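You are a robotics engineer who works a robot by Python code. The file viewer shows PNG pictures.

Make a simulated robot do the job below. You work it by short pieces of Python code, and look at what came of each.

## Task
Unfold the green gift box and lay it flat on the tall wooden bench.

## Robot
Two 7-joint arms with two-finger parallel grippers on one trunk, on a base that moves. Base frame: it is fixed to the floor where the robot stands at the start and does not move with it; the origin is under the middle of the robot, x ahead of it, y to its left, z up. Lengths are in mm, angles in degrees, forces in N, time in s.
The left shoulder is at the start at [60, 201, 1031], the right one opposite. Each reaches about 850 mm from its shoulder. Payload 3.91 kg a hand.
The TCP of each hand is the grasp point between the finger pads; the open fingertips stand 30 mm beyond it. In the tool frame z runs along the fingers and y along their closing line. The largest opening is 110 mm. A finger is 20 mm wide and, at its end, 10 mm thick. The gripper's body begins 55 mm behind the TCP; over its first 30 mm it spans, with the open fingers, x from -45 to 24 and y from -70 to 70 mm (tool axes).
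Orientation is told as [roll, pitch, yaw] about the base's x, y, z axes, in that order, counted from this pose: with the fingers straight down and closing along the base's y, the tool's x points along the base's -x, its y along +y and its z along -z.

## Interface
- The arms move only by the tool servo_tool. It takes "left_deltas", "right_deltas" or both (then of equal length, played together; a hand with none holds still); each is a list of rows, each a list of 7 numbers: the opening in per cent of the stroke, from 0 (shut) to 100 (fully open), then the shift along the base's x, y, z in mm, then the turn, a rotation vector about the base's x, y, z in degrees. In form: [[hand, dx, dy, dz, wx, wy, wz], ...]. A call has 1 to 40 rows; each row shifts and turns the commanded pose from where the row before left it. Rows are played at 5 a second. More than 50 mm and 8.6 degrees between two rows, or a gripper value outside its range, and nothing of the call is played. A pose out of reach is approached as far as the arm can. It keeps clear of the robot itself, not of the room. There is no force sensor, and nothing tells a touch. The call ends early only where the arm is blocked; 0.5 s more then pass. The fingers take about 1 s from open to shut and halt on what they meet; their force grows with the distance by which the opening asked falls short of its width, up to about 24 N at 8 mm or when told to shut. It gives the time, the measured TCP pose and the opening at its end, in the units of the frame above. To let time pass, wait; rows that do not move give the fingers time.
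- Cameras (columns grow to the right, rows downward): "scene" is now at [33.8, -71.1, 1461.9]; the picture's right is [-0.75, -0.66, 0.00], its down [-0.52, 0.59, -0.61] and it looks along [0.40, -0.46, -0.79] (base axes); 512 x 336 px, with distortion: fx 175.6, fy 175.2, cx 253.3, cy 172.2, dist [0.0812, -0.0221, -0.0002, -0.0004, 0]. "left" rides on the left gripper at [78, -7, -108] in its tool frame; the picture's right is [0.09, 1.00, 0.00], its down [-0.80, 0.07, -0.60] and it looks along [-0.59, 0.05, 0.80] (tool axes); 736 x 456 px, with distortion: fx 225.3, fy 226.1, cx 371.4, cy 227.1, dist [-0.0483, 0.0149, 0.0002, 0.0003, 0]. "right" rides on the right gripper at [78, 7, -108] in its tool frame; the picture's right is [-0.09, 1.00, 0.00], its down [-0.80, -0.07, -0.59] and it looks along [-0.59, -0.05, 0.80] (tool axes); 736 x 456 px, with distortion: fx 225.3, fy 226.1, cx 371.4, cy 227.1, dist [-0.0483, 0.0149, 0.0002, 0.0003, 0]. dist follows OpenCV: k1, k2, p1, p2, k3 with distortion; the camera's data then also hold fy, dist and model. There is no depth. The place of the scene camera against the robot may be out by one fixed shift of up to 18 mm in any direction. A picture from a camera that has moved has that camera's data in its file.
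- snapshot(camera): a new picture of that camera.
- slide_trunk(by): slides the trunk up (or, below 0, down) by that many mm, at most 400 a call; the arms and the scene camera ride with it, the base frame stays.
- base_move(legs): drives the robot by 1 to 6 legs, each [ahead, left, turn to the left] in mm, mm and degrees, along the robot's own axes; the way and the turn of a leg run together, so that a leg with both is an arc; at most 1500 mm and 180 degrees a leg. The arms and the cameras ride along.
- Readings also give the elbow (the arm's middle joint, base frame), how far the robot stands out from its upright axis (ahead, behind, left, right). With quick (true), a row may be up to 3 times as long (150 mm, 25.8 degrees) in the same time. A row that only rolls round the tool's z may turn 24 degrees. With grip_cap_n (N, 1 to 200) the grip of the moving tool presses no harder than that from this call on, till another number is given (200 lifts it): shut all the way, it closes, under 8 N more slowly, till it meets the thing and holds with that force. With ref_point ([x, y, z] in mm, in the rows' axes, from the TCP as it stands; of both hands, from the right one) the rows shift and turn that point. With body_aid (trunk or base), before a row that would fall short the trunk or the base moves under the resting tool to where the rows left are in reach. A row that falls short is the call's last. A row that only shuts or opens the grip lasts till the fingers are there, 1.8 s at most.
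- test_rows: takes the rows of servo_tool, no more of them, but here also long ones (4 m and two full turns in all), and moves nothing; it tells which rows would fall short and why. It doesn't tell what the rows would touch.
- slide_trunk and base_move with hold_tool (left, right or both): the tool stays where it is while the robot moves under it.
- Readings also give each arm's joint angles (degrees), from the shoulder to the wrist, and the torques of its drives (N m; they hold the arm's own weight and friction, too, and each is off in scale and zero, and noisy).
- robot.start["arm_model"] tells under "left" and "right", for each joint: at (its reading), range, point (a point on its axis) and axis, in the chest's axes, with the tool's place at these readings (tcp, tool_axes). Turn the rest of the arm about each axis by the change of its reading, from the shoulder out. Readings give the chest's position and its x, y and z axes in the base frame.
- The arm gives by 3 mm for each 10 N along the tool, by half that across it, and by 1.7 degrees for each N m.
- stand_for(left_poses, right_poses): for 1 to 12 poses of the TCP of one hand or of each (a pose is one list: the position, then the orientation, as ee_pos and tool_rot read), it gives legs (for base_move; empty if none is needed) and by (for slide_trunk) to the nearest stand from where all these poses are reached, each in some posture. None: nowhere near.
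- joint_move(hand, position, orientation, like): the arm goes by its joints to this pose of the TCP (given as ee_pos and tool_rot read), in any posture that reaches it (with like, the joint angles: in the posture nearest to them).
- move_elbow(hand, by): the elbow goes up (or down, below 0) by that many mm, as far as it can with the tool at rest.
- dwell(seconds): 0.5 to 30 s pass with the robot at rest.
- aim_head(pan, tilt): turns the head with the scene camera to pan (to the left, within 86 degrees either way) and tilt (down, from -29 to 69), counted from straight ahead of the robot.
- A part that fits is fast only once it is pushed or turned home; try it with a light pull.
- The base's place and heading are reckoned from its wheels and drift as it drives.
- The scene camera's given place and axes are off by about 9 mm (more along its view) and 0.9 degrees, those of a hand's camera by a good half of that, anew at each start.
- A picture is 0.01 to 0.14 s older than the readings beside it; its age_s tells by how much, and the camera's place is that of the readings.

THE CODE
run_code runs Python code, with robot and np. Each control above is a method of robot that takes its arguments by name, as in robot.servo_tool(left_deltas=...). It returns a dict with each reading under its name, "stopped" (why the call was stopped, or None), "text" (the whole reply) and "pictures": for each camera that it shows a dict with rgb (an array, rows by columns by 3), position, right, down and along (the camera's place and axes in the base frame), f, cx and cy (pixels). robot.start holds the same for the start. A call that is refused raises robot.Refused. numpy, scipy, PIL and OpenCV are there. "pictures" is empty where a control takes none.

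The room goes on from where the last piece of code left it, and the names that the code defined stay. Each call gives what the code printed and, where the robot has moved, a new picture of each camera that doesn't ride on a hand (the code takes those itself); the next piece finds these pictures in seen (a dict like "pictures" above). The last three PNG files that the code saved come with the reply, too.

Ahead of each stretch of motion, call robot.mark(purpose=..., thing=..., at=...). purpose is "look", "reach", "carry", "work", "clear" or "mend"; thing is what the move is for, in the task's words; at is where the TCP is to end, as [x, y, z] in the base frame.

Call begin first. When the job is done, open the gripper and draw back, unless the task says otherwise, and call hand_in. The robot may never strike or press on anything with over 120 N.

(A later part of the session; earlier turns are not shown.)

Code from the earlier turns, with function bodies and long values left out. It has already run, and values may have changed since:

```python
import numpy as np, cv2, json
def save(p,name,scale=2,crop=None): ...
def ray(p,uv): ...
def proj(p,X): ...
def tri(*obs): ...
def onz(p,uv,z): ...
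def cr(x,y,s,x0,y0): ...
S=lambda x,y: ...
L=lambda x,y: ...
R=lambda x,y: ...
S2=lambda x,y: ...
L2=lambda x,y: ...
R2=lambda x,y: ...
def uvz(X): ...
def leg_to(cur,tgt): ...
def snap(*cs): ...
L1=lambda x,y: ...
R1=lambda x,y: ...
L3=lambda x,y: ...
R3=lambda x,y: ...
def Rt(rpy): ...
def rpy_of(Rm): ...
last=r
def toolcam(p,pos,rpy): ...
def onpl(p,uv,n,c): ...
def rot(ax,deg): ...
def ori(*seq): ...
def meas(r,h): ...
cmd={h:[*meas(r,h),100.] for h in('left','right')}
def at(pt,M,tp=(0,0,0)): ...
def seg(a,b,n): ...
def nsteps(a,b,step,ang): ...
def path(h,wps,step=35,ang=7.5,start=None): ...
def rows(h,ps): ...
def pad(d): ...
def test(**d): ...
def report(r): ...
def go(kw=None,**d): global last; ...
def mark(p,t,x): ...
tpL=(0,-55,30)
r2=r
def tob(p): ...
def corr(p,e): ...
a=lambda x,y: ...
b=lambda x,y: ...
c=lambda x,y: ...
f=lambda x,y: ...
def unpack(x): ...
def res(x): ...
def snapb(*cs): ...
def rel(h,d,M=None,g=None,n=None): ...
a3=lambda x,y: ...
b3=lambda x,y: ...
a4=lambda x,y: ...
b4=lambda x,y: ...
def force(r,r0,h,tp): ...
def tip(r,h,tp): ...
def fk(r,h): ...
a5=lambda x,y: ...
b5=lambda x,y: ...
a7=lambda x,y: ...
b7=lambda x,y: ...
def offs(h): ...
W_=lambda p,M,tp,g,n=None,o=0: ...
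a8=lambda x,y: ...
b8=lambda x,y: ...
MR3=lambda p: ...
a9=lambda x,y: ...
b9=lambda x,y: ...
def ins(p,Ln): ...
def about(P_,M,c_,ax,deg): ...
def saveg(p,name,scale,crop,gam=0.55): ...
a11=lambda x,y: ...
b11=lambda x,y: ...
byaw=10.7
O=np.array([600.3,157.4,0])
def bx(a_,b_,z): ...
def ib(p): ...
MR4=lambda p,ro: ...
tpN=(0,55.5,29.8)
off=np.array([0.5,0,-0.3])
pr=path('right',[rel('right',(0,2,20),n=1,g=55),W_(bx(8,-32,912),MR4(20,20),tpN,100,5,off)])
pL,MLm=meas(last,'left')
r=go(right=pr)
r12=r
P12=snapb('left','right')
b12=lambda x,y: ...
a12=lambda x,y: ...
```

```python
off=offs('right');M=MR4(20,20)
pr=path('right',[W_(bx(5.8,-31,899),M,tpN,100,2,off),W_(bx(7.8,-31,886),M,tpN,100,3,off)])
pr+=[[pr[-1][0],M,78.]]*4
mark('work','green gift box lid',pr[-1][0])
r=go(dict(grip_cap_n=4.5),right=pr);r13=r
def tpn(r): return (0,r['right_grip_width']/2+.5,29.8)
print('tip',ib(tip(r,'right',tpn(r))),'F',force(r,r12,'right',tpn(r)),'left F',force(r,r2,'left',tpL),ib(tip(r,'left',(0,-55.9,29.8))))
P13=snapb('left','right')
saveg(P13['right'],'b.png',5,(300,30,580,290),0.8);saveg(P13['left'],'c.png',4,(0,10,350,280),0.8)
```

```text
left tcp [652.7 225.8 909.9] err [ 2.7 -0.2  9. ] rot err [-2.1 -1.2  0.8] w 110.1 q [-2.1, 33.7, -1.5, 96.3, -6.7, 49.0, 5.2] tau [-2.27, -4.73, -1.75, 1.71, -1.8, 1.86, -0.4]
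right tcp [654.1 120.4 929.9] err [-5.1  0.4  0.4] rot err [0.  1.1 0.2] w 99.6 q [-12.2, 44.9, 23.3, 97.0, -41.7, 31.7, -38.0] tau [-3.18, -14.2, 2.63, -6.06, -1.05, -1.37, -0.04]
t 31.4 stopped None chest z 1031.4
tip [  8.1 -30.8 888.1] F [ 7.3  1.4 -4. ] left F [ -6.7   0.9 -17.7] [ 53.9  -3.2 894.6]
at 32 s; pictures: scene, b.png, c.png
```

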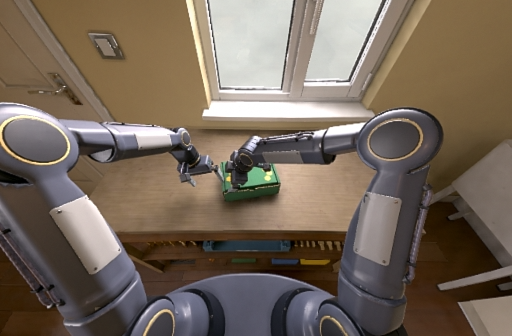

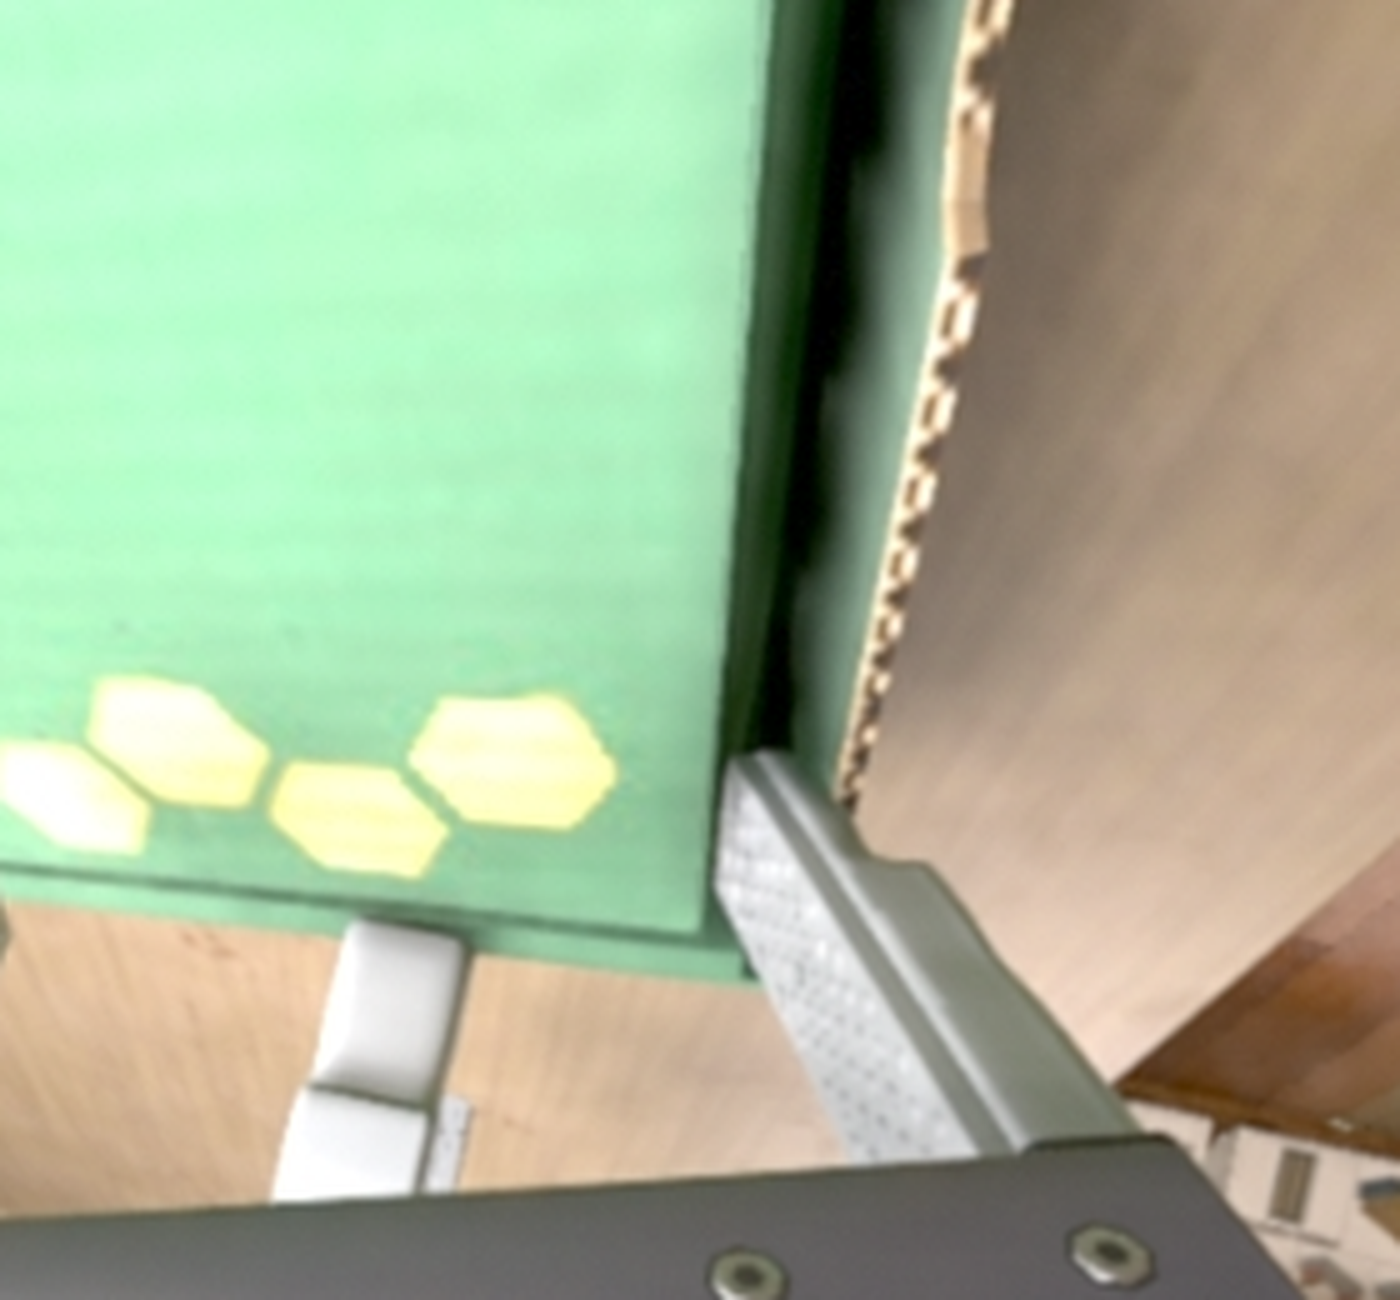

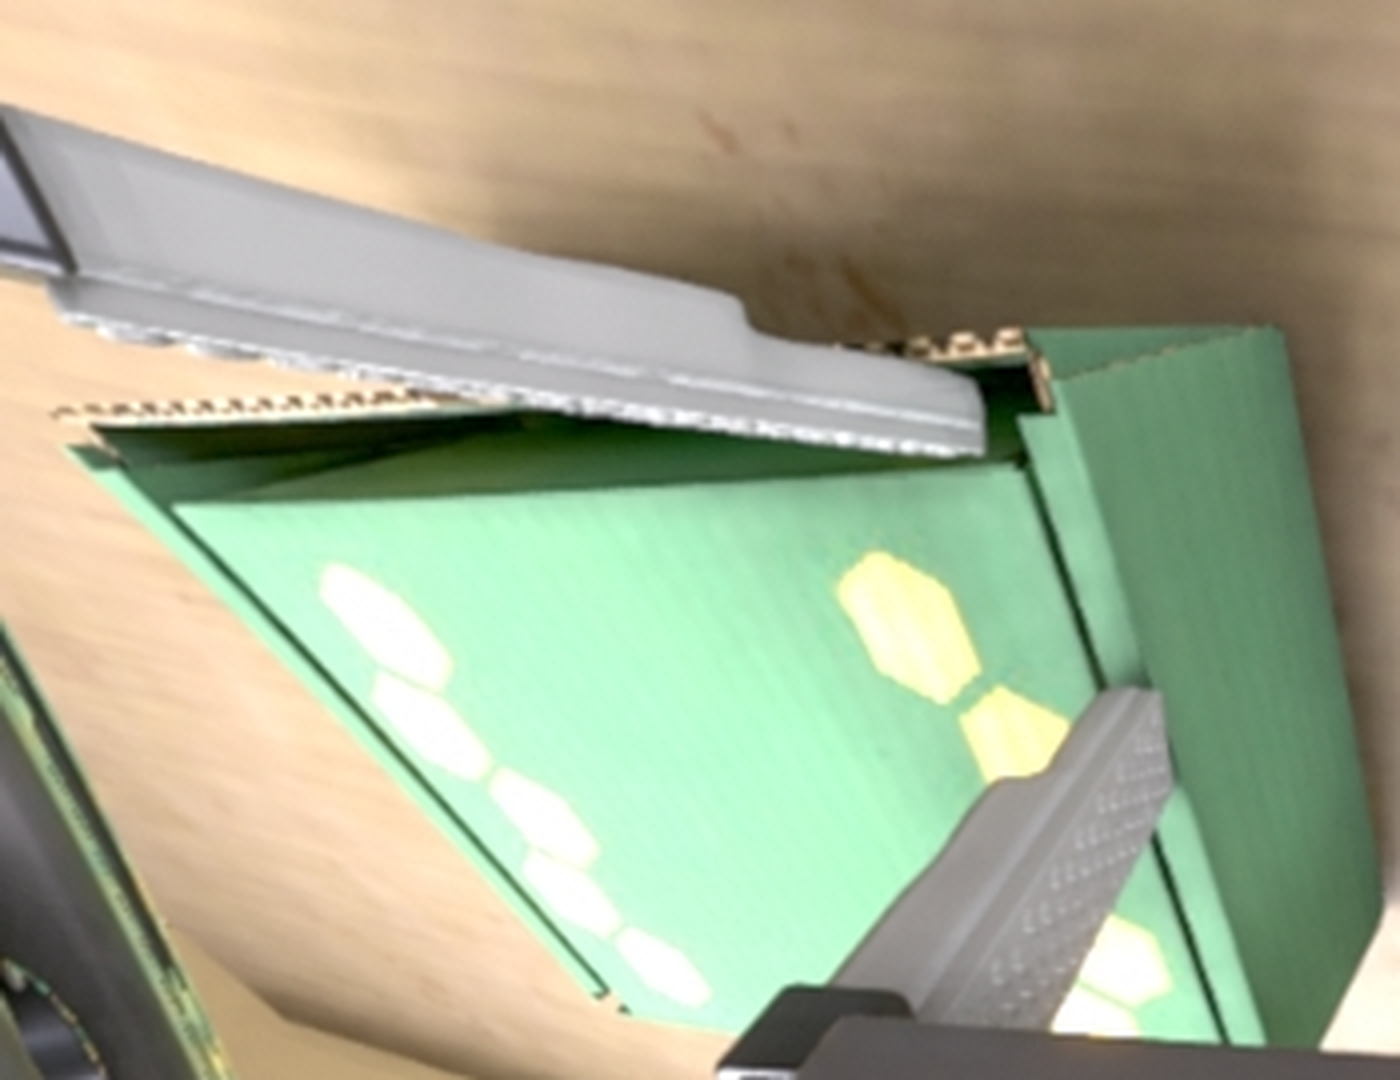

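```python
def arc(al,r0=142.1,a0=-2.4): 
    t=np.radians(al+a0);return np.array([150-r0*np.cos(t),894+r0*np.sin(t)])
def darc(a1,a0_): d=arc(a1)-arc(a0_);return rot('z',byaw)@[d[0],0,d[1]]
pr=path('right',[rel('right',darc(2,0),n=2),rel('right',darc(6,0),n=2),rel('right',darc(12,0),n=2)])
mark('work','green gift box lid',pr[-1][0])
r=go(dict(grip_cap_n=5.5),right=pr);r14=r
print('tip',ib(tip(r,'right',tpn(r))),'F',force(r,r12,'right',tpn(r)),'left F',force(r,r2,'left',tpL),ib(tip(r,'left',(0,-55.9,29.8))))
P14=snapb('left','right')
saveg(P14['right'],'b.png',2,None,0.8);saveg(P14['left'],'c.png',4,(0,10,350,280),0.8)
```

```text
left tcp [652.5 226.3 909.8] err [2.5 0.2 8.9] rot err [-2.  -1.2  0.8] w 110.1 q [-2.0, 33.7, -1.5, 96.3, -6.7, 49.1, 5.1] tau [-2.71, -4.7, -1.43, 1.62, -1.68, 1.82, -0.37]
right tcp [655.7 120.2 958.6] err [-5.4 -0.2 -0.6] rot err [-0.   1.2  0. ] w 98.4 q [-11.8, 42.7, 25.7, 95.2, -39.2, 36.2, -39.8] tau [-3.41, -15.74, 3.46, -7.65, -1.11, -1.68, -0.01]
t 33.3 stopped None chest z 1031.4
tip [ 10.2 -31.3 917.2] F [7.7 0.4 1.1] left F [ -6.6   0.3 -17.5] [ 53.8  -2.6 894.4]
at 33 s; pictures: scene, b.png, c.png
```

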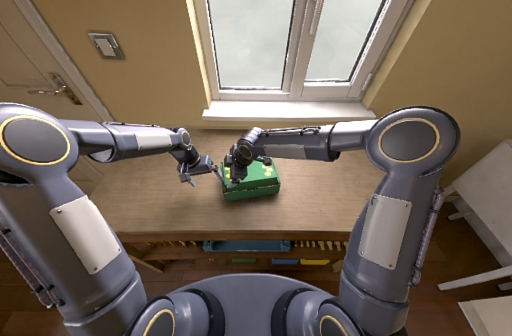

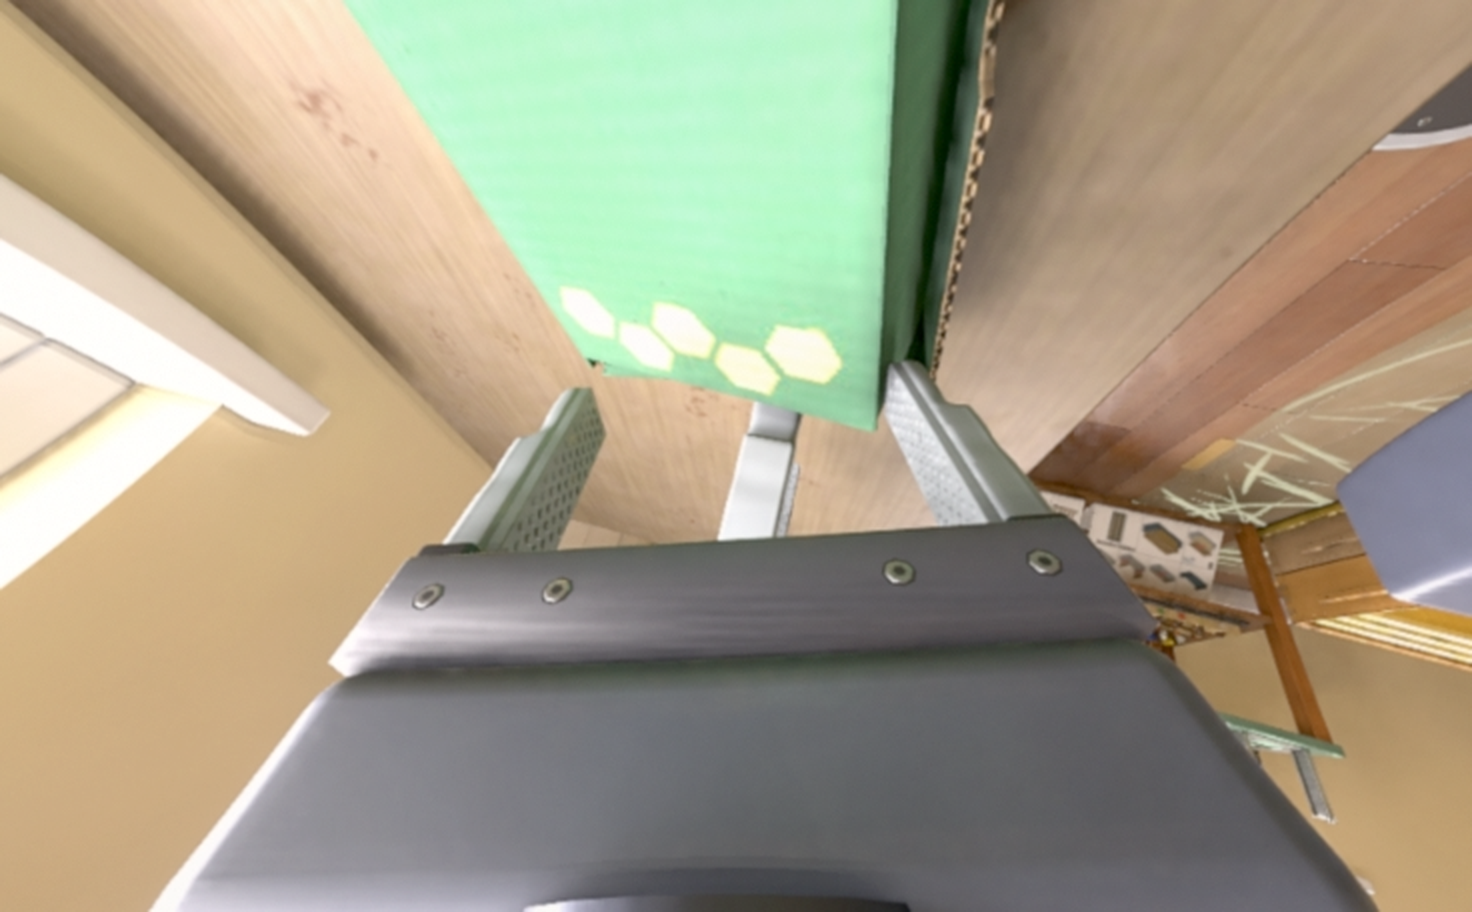

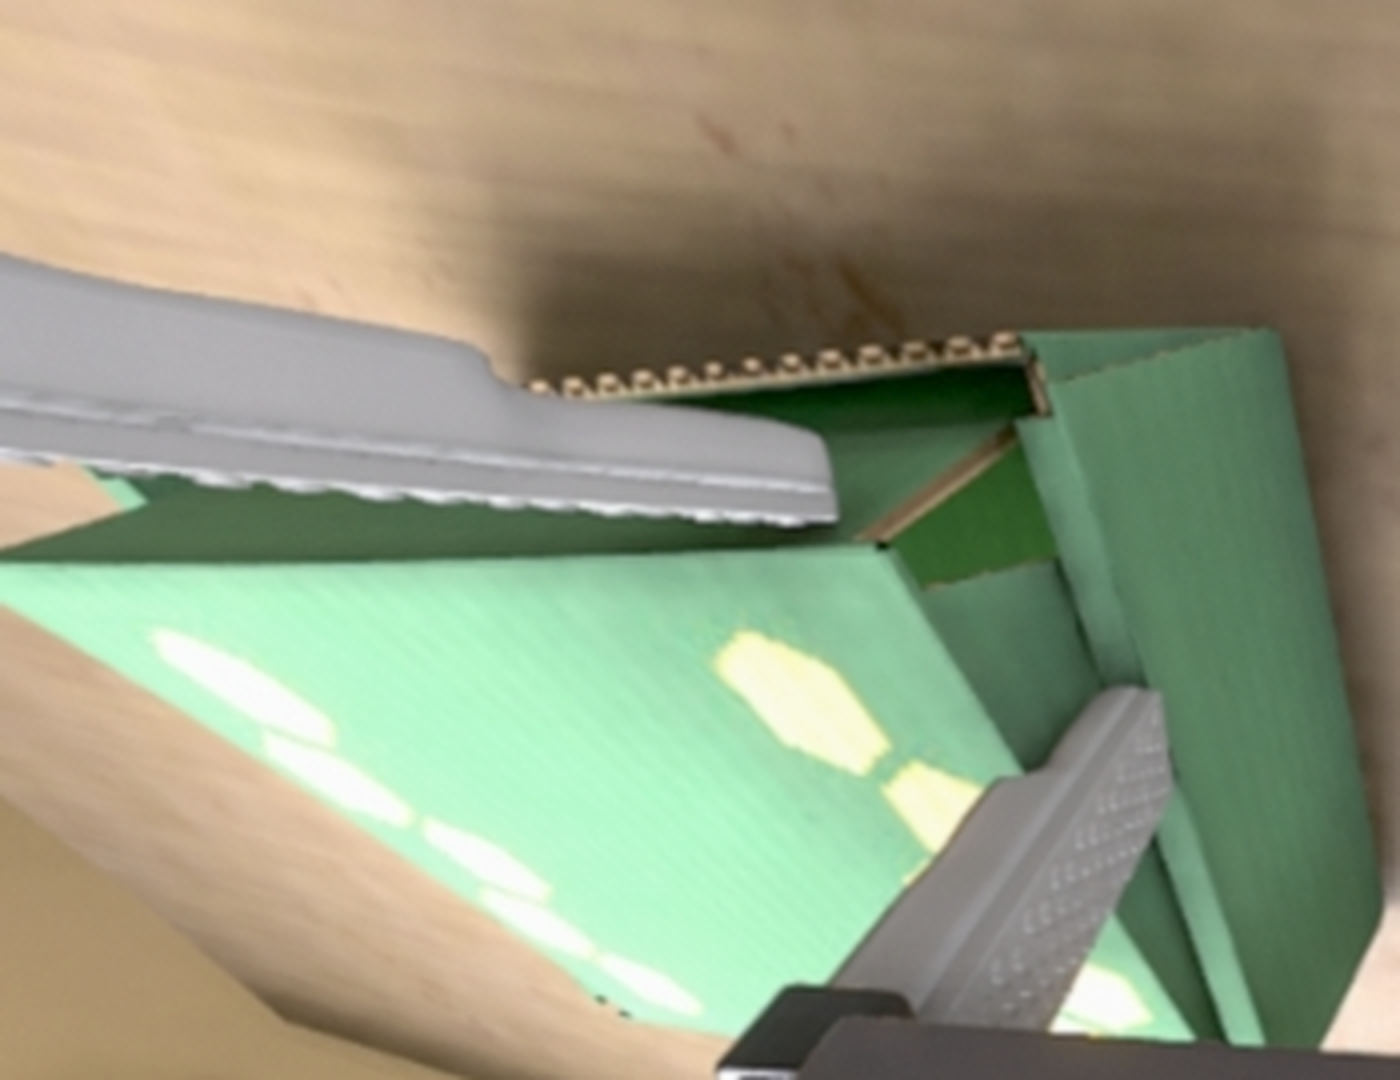

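```python
tpc=tpn(r14);c0=cmd['right'][0]+cmd['right'][1]@np.array(tpc)
wp=[]
for al in (17,22,27,32,37,42):
    M=MR4(20-(al-12)*20/30,20);wp.append((at(c0+darc(al,12),M,tpc),M,78,1))
pr=path('right',wp);test(right=pr)
mark('work','green gift box lid',pr[-1][0])
r=go(dict(grip_cap_n=5),right=pr);r15=r
print('tip',ib(tip(r,'right',tpn(r))),'F',force(r,r12,'right',tpn(r)),'left F',force(r,r2,'left',tpL),ib(tip(r,'left',(0,-55.9,29.8))))
P15=snapb('left','right')
saveg(P15['right'],'b.png',2,None,0.8);saveg(P15['left'],'c.png',2,None,0.8);saveg(snapb('scene')['scene'],'a.png',8,(170,100,330,220),0.8)
```

```text
every row is in reach
left tcp [652.6 226.1 909.8] err [2.6 0.1 8.9] rot err [-2.  -1.2  0.8] w 110.1 q [-2.1, 33.7, -1.5, 96.3, -6.8, 49.0, 5.1] tau [-2.52, -4.52, -1.42, 1.76, -1.67, 1.81, -0.36]
right tcp [ 698.1  133.7 1014.4] err [-5.1  0.1  2.7] rot err [-0.1  1.4  0. ] w 98.8 q [-12.3, 56.0, 33.8, 59.4, -25.9, 75.9, -57.5] tau [-3.68, -15.69, 2.03, -4.98, -1.47, -2.24, -0.05]
t 37.0 stopped None chest z 1031.4
tip [ 41.1 -31.2 987.7] F [ 8.   1.6 -3.1] left F [ -6.5   0.1 -18. ] [ 53.8  -2.7 894.4]
at 39 s; pictures: scene, b.png, c.png, a.png
```

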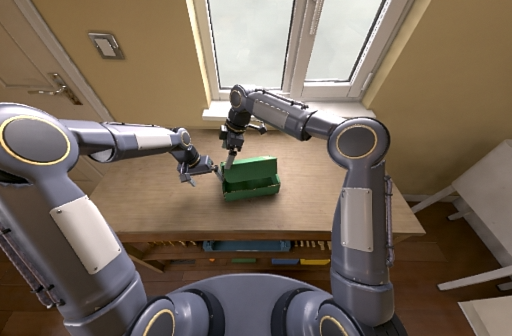

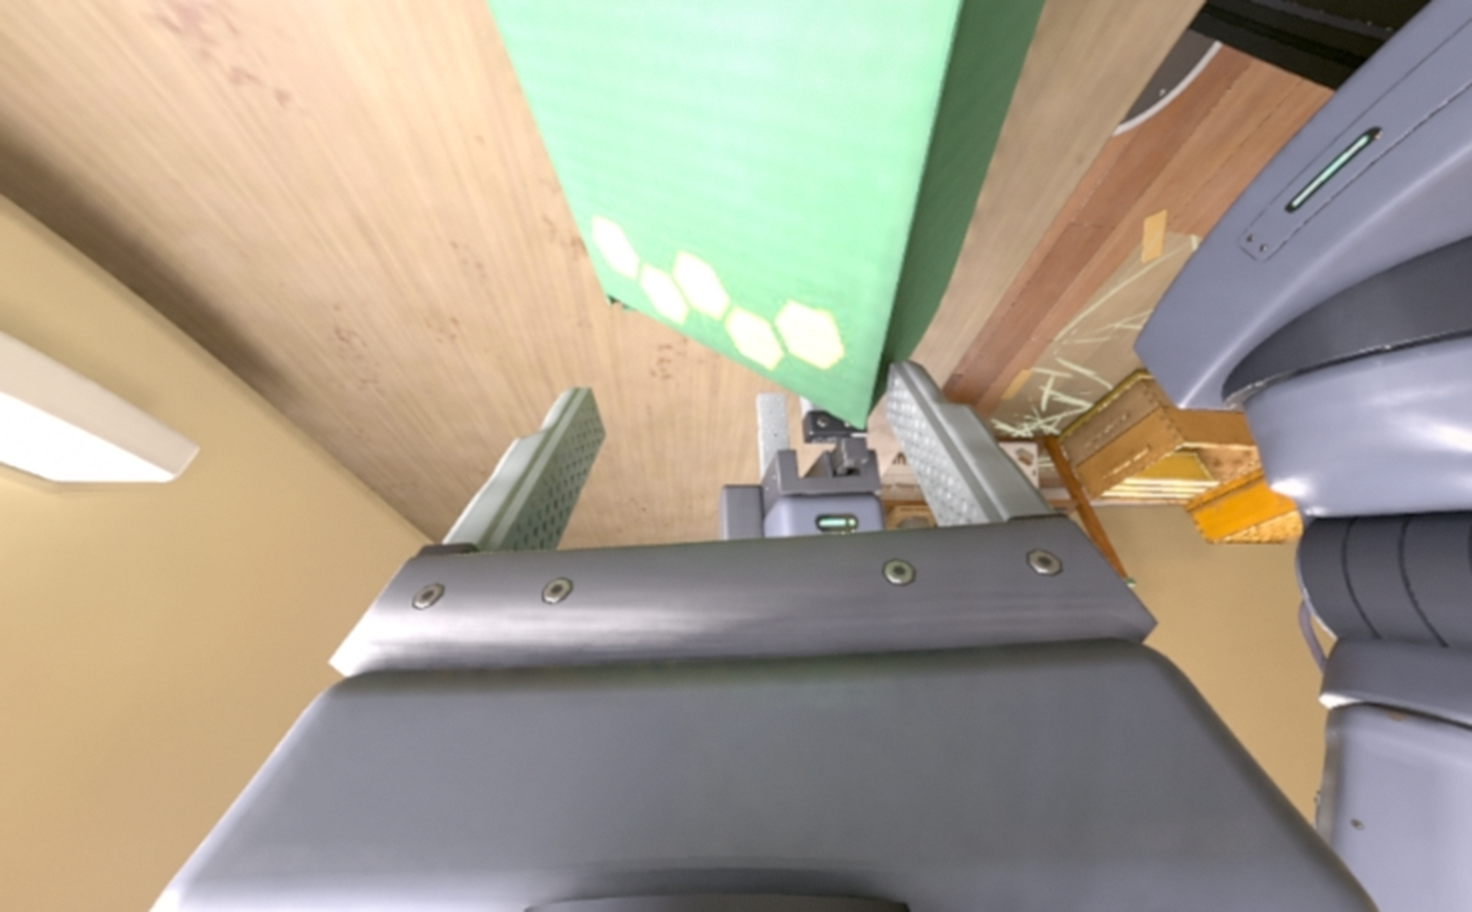

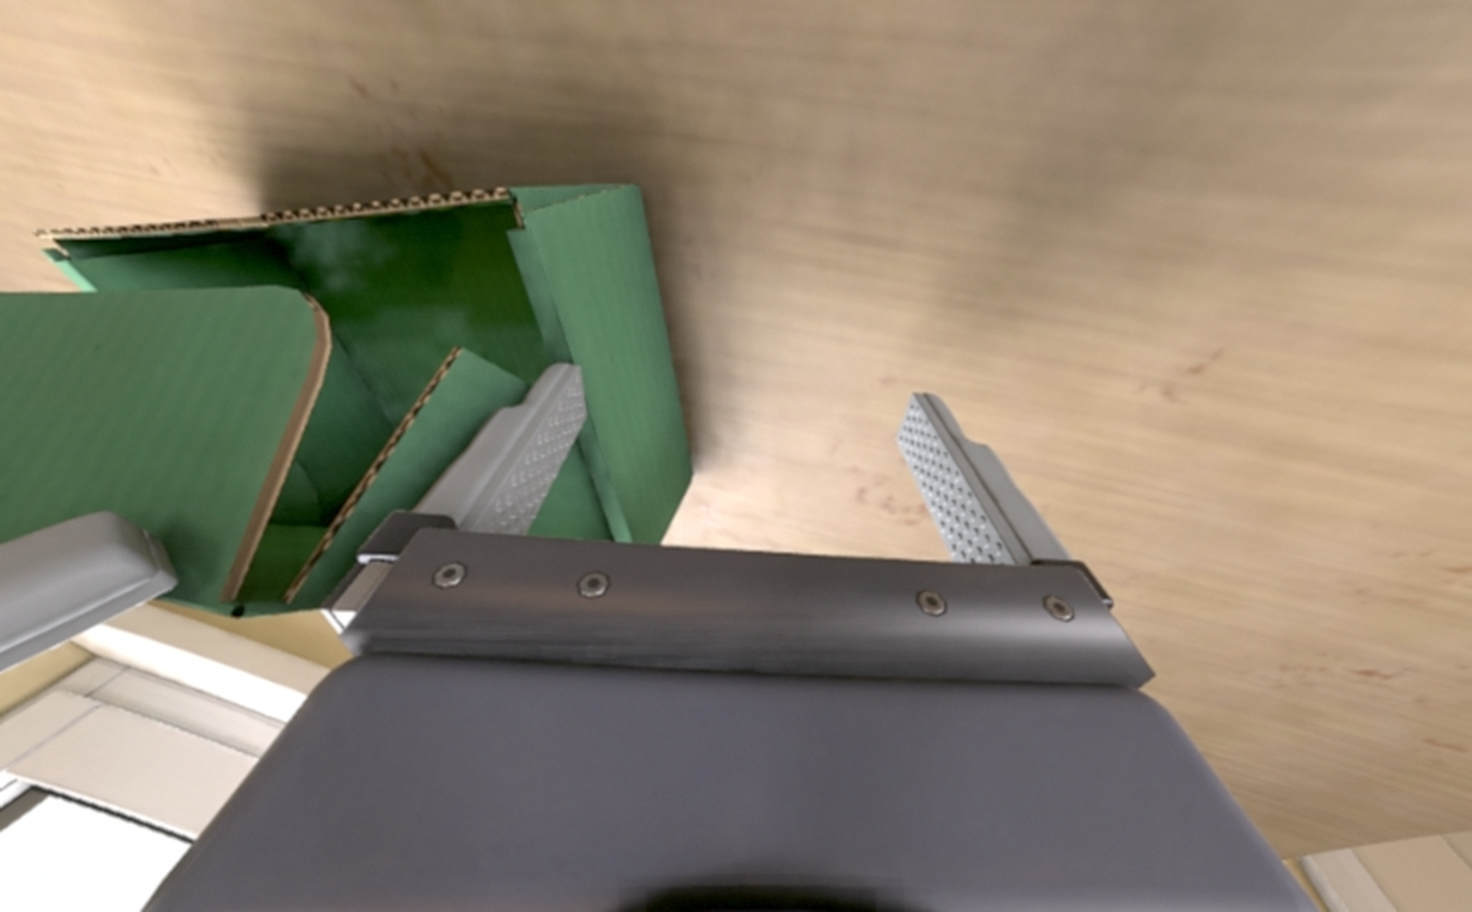

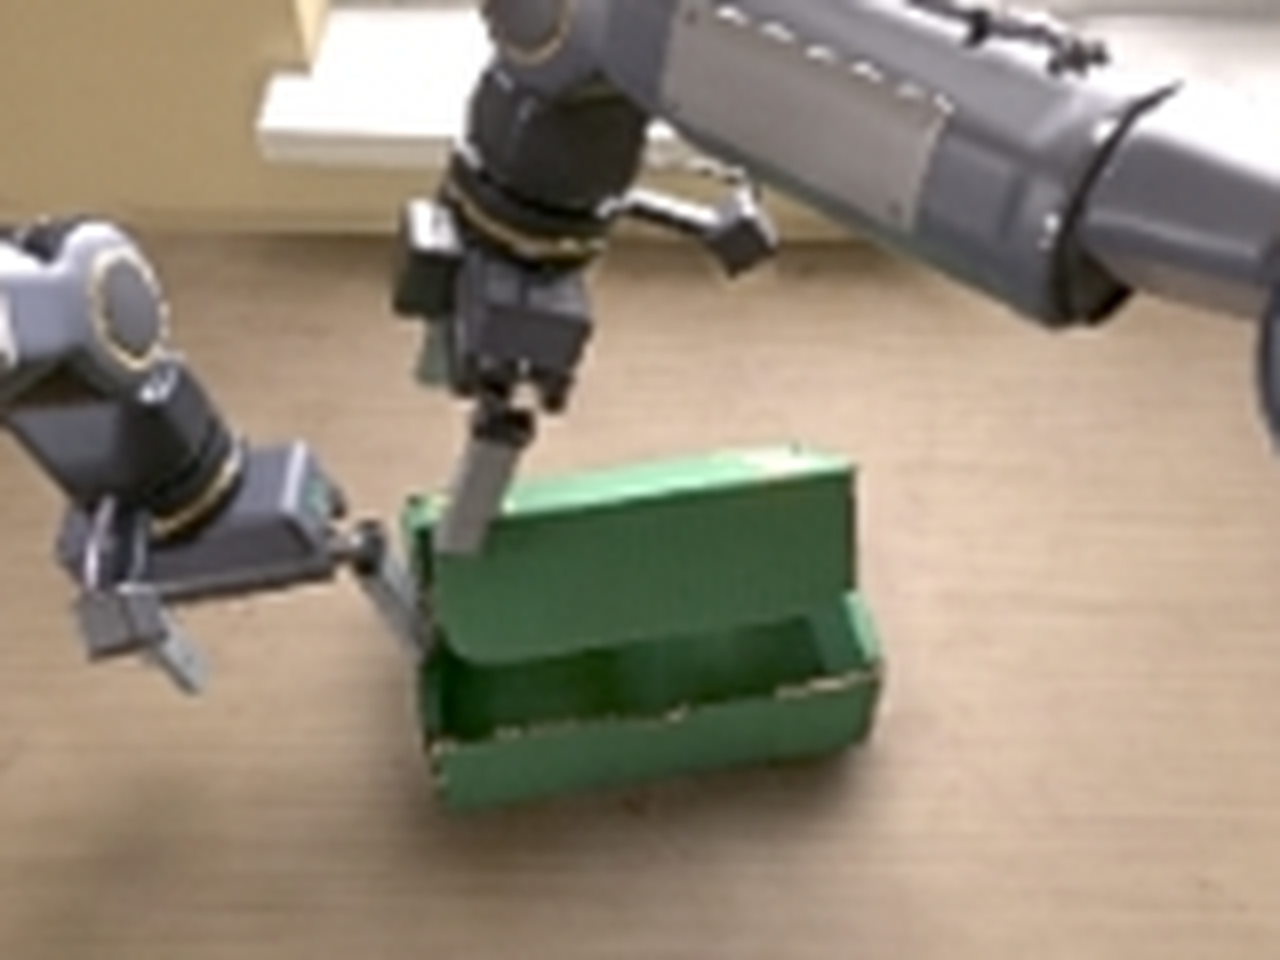

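```python
M=MR4(30,10)
pr=path('right',[rel('right',rot('z',byaw)@[-14,0,14],n=1,g=100),rel('right',rot('z',byaw)@[-60,-25,45],M=MR4(15,15),n=2),rel('right',rot('z',byaw)@[-130,-75,45],M=M,n=3,g=60)])
for q in pr:
    w=q[2]*.55;print([ib(q[0]+q[1]@[sx,sy*(w+(9 if o else 0)),30]) for sx,sy,o in((10,1,1),(10,-1,0))])
mark('clear','green gift box lid',pr[-1][0])
r=go(dict(grip_cap_n=200),right=pr);r16=r
P16=snapb('left','right','scene')
saveg(P16['right'],'b.png',2,None,0.8);saveg(P16['left'],'c.png',2,None,0.8);saveg(P16['scene'],'a.png',8,(170,100,330,220),0.8)
```

```text
[array([ 18.6, -41.7, 994.1]), array([137.6, -41.7, 994.1])]
[array([   6.1,  -53.5, 1002.6]), array([ 112.1,  -57.4, 1016. ])]
[array([  -5.7,  -66.2, 1013.2]), array([  85.9,  -72.6, 1036.9])]
[array([ -22.1,  -83.7, 1010.8]), array([  60.8,  -90.4, 1040.2])]
[array([ -38.4, -101.3, 1009.3]), array([  35.6, -108.1, 1043.1])]
[array([ -54.7, -119.2, 1008.7]), array([  10.2, -125.7, 1045.7])]
left tcp [652.6 225.4 910.4] err [ 2.6 -0.7  9.5] rot err [-2.1 -1.1  0.7] w 110.1 q [-2.0, 33.6, -1.5, 96.3, -6.7, 49.1, 5.0] tau [-2.62, -4.69, -1.28, 1.49, -1.61, 1.57, -0.35]
right tcp [ 589.    38.1 1058.8] err [-0.4  2.4  2.1] rot err [ 0.2  0.2 -0.1] w 66.0 q [-12.3, 15.8, 28.1, 112.0, -43.3, 42.0, -34.2] tau [-2.28, -8.74, 3.14, -4.88, -0.28, -0.44, -0.02]
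t 40.9 stopped None chest z 1031.4
at 41 s; pictures: scene, b.png, c.png, a.png
```

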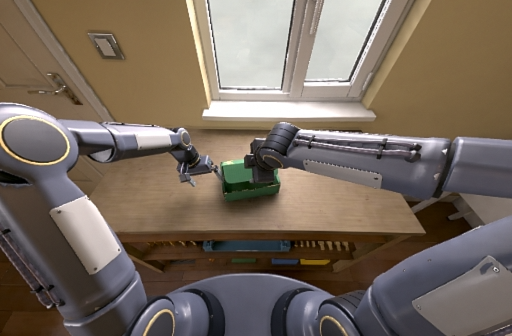

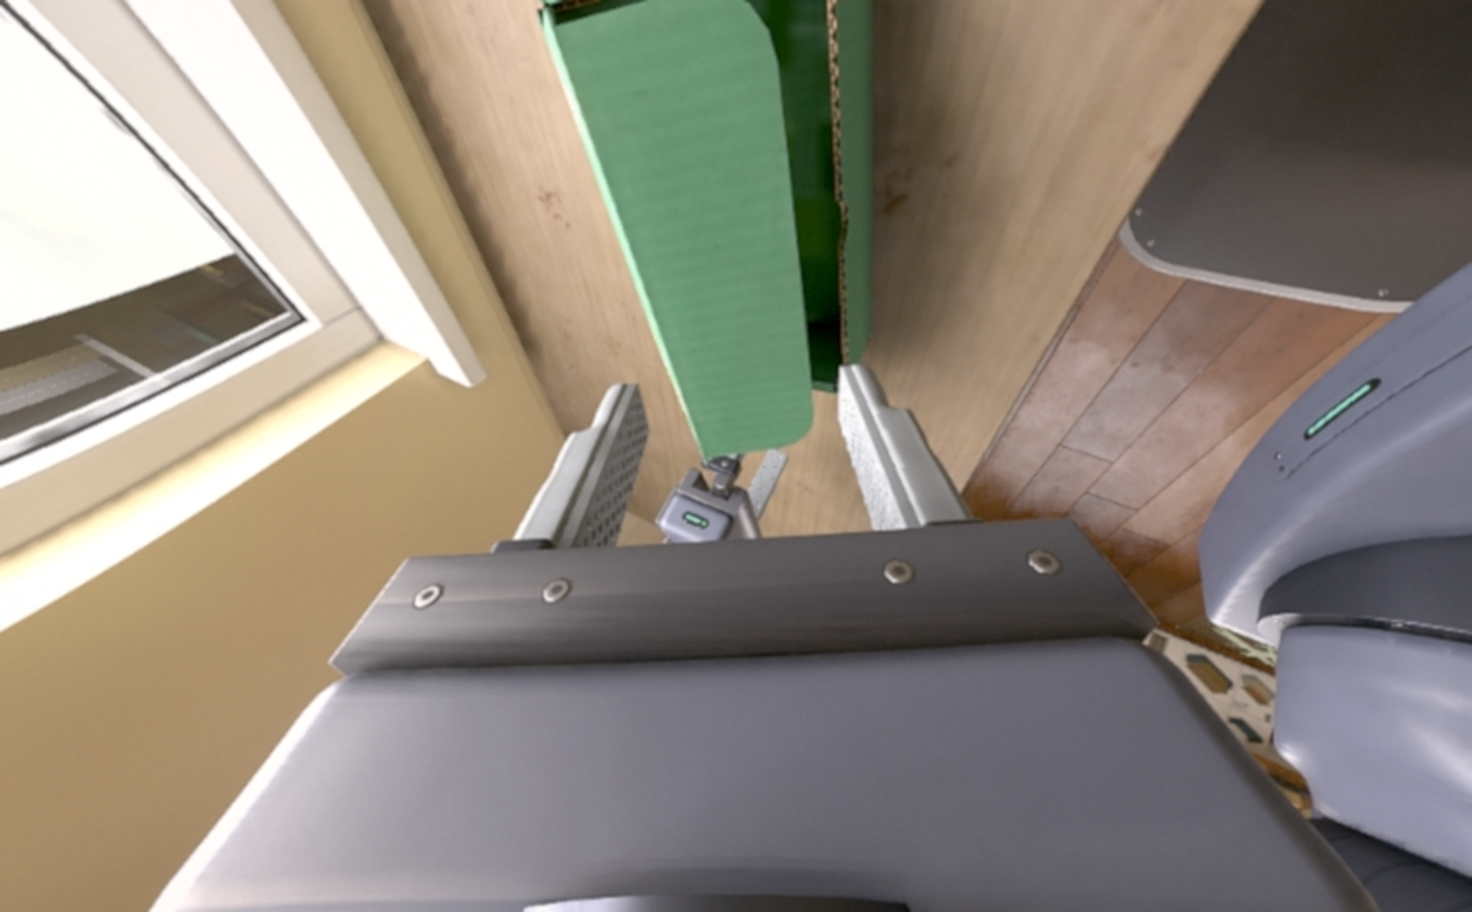

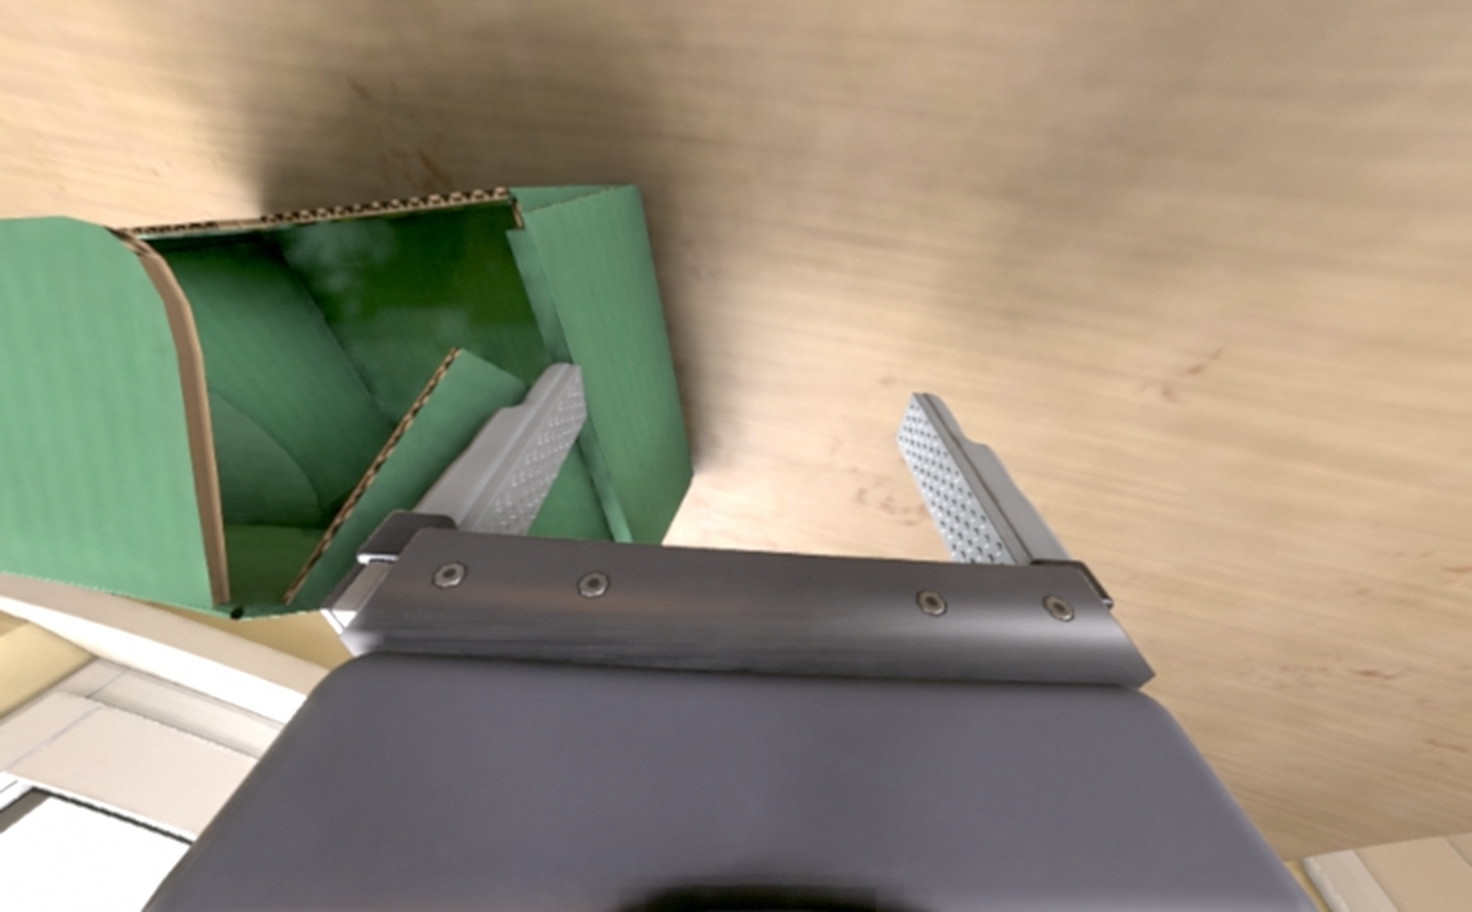

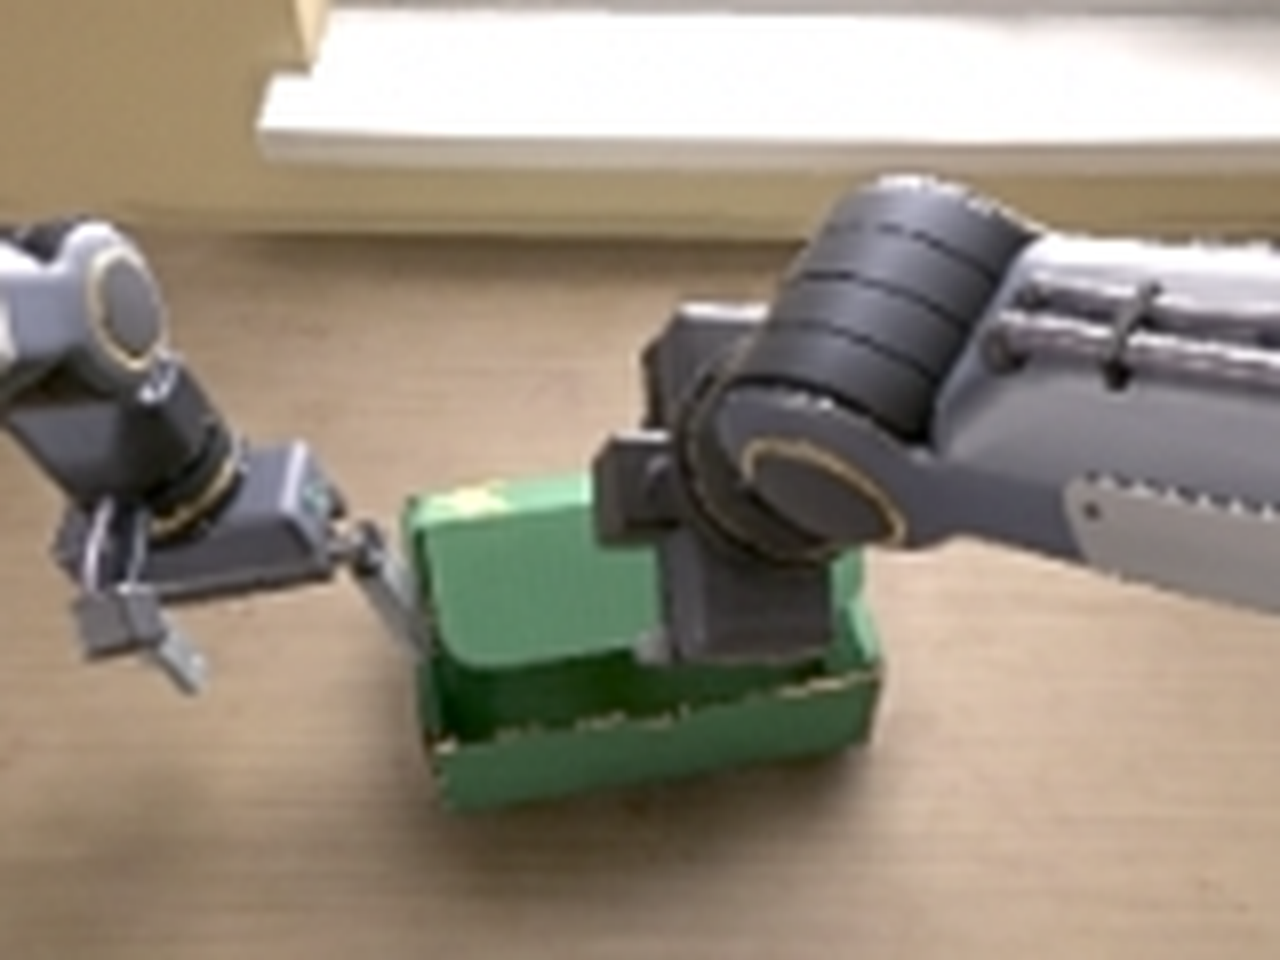

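```python
l16=lambda x,y:(P16['left'],cr(x,y,2,0,0));r16_=lambda x,y:(P16['right'],cr(x,y,2,0,0))
print('tuck hinge L',ib(tri(l16(212,606),r16_(708,460))[0]),tri(l16(212,606),r16_(708,460))[1])
print('tuck corner',ib(tri(l16(62,216),r16_(812,415))[0]),tri(l16(62,216),r16_(812,415))[1])
nb=rot('z',byaw)@[0,1,0];na=rot('z',byaw)@[1,0,0]
def onb(o,b_): return ib(onpl(*o,nb,b_+O@nb))
for b_ in(-14,-16): print(b_,[onb(l16(*q),b_) for q in((212,606),(190,440),(178,350))],[onb(r16_(*q),b_) for q in((708,460),(770,450))])
print('right end',[onb(r16_(*q),-215) for q in((555,22),(650,0))])
print('P15 tuck',[onb((P15['left'],cr(*q,2,0,0)),-15) for q in((222,600),(315,345))])
print('dust',[onb(l16(*q),-10) for q in((292,602),(458,348),(530,387))])
print('floor',[ib(onz(*l16(*q),826)) for q in((272,232),(330,335),(392,422))])
saveg(P16['left'],'a.png',6,(70,90,320,280),0.55)
```

```text
tuck hinge L [ 45.7 -17.8 992.8] [0.1, 0.1]
tuck corner [-10.8 -41.9 961.8] [0.3, 0.3]
-14 [array([ 43.7, -14. , 993.6]), array([ 19. , -14. , 980.3]), array([  6.6, -14. , 973.6])] [array([ 48.4, -14. , 990. ]), array([ 15.6, -14. , 969.9])]
-16 [array([ 44.7, -16. , 993.2]), array([ 19.6, -16. , 979.6]), array([  7. , -16. , 972.8])] [array([ 47. , -16. , 991.4]), array([ 14.5, -16. , 971.6])]
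right end [array([  57.1, -215. ,  984.5]), array([  39.6, -215. ,  954.4])]
P15 tuck [array([ 44.7, -15. , 993.5]), array([ 13.8, -15. , 957.4])]
dust [array([ 49.9, -10. , 987.3]), array([ 24.6, -10. , 929.6]), array([ 44.8, -10. , 911.4])]
floor [array([   4.1, -222.9,  826. ]), array([  61.4, -227.9,  826. ]), array([ 123. , -219.8,  826. ])]
at 41 s; pictures: a.png
```

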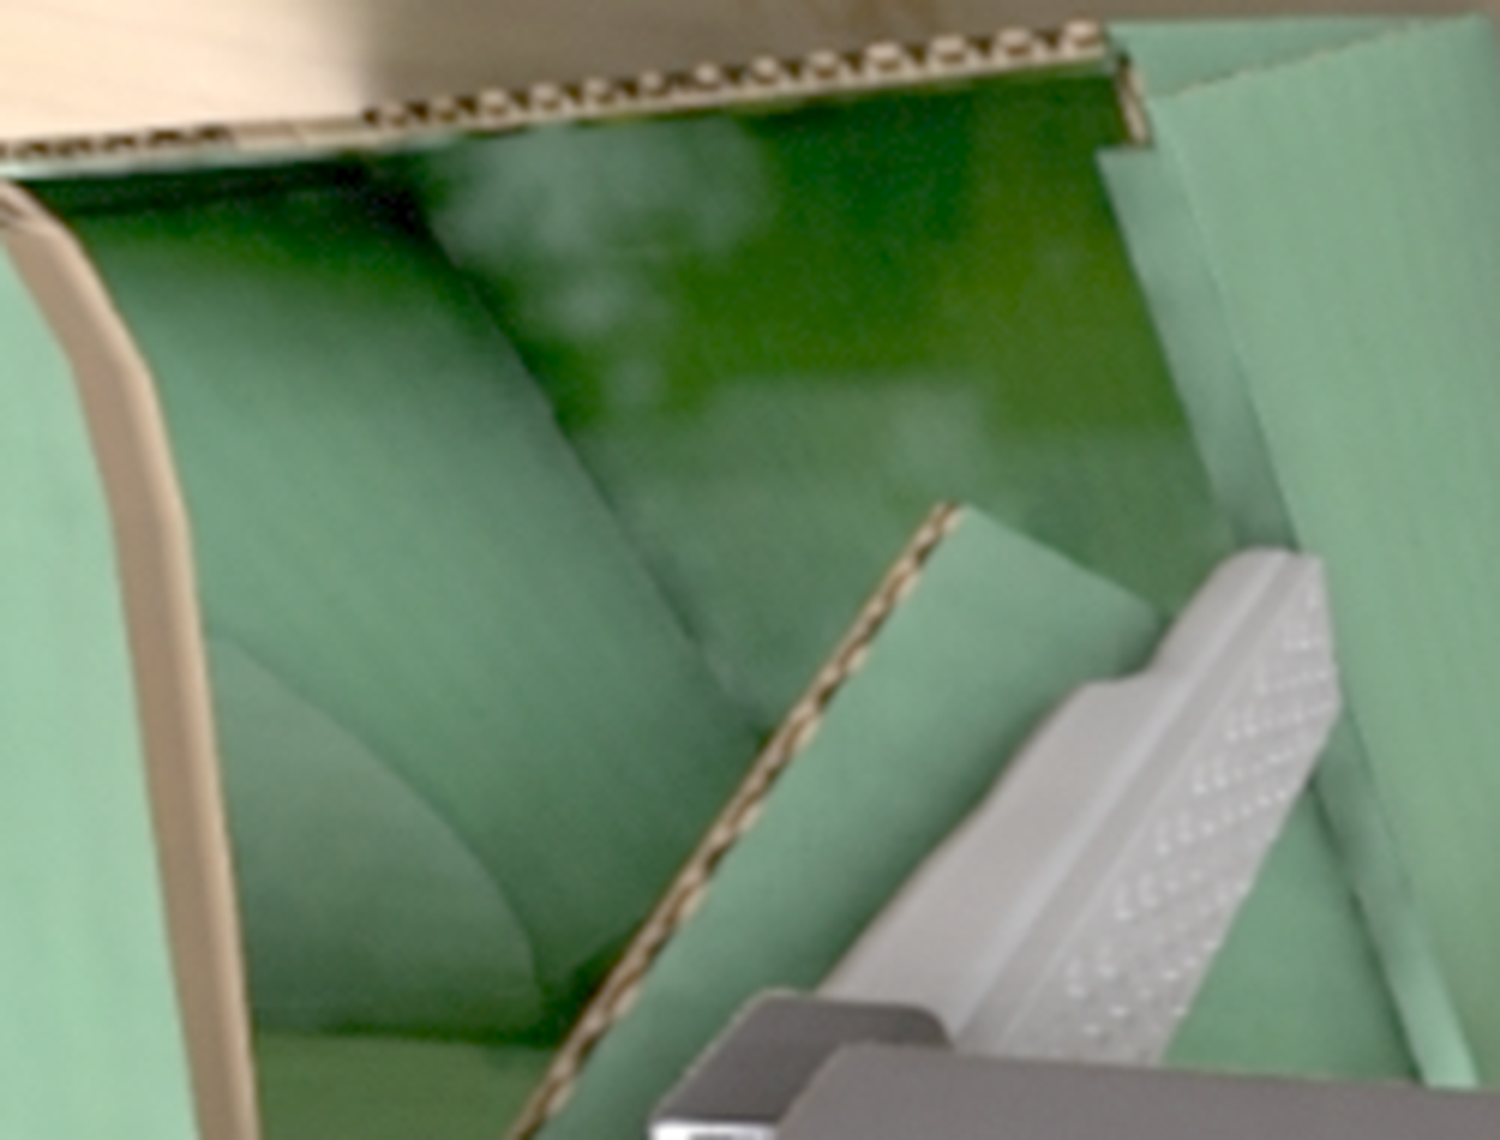

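```python
def Hh(al): t=np.radians(al);return np.array([150-141*np.cos(t),896+141*np.sin(t)])
def forkpose(al,th,b_=-125,d=49):
    t=np.radians(th);h=Hh(al)+d*np.array([-np.cos(t),np.sin(t)]);return bx(h[0],b_,h[1]),MR4(90-th,0)
M=MR4(55,0);M2=MR4(72,0)
wp=[(at(bx(-36,-122,955),M,(0,33,30)),M,60,4),(at(bx(16,-125,944),M2,(0,33,30)),M2,60,3)]
wp+=[(*forkpose(54,18),38,3),(*forkpose(60,25),6.5,3),(*forkpose(63,58),6.5,5),(*forkpose(66,91),6.5,5)]
pr=path('right',wp)
for q in pr:
    w=q[2]*.55;print([ib(q[0]+q[1]@[0,sy*w,30])[[0,2]] for sy in(1,-1)],round(q[2]))
test(right=pr)
```

```text
[array([-44.3, 999. ]), array([   8.9, 1037.8])] 60
[array([-41.6, 983.7]), array([   7.1, 1028.2])] 60
[array([-38.8, 969.1]), array([   4.7, 1018.7])] 60
[array([-36., 955.]), array([   1.9, 1009.1])] 60
[array([-18.6, 950.9]), array([  13.8, 1008.5])] 60
[array([ -1.2, 947.2]), array([  25.3, 1007.7])] 60
[array([ 16., 944.]), array([  36.4, 1006.8])] 60
[array([ 24.9, 961.4]), array([  42.8, 1016.5])] 53
[array([ 33.7, 978.7]), array([  49.1, 1026.1])] 45
[array([ 42.6, 996.1]), array([  55.5, 1035.8])] 38
[array([  48.3, 1005.1]), array([  58.8, 1033.5])] 28
[array([  54.3, 1014.1]), array([  61.5, 1031.3])] 17
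[array([  60.8, 1022.9]), array([  63.8, 1029.4])] 6
[array([  63.8, 1024.9]), array([  67.5, 1031. ])] 6
[array([  66.4, 1027.2]), array([  70.8, 1032.8])] 6
[array([  68.8, 1029.8]), array([  73.9, 1034.8])] 6
[array([  71. , 1032.6]), array([  76.5, 1037.1])] 6
[array([  72.9, 1035.9]), array([  79. , 1039.6])] 6
[array([  76.4, 1036.7]), array([  82.8, 1039.7])] 6
[array([  79.7, 1037.9]), array([  86.5, 1040.2])] 6
[array([  83. , 1039.5]), array([  89.9, 1041. ])] 6
[array([  86.2, 1041.5]), array([  93.3, 1042.2])] 6
[array([  89.4, 1043.9]), array([  96.6, 1043.7])] 6
every row is in reach
at 41 s; pictures: scene
```

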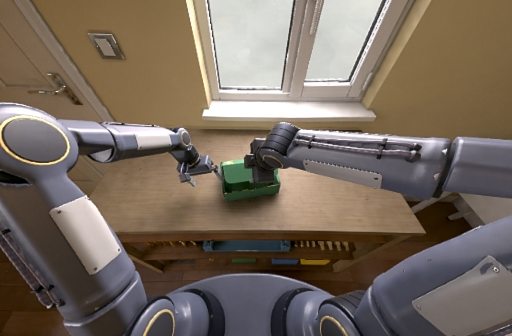

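```python
mark('reach','green gift box tuck flap',pr[12][0])
r=go(right=pr[:13]);r17=r
P17=snapb('left','right','scene')
saveg(P17['right'],'b.png',2,None,0.8);saveg(P17['left'],'c.png',2,None,0.8)
```

```text
left tcp [652.4 225.2 910.5] err [ 2.4 -0.8  9.6] rot err [-2.1 -1.2  0.7] w 110.1 q [-2.0, 33.7, -1.5, 96.3, -6.8, 49.1, 5.0] tau [-2.59, -4.47, -1.2, 1.29, -1.57, 1.63, -0.36]
right tcp [ 656.    41.4 1040.5] err [-2.   0.3  1.7] rot err [ 0.1 -0.3 -0.1] w 9.2 q [-25.1, 26.5, 12.7, 123.1, -126.4, 44.9, 36.1] tau [-3.77, -7.58, 2.73, -3.29, -0.4, -0.22, 0.06]
t 43.8 stopped None chest z 1031.4
at 44 s; pictures: scene, b.png, c.png
```

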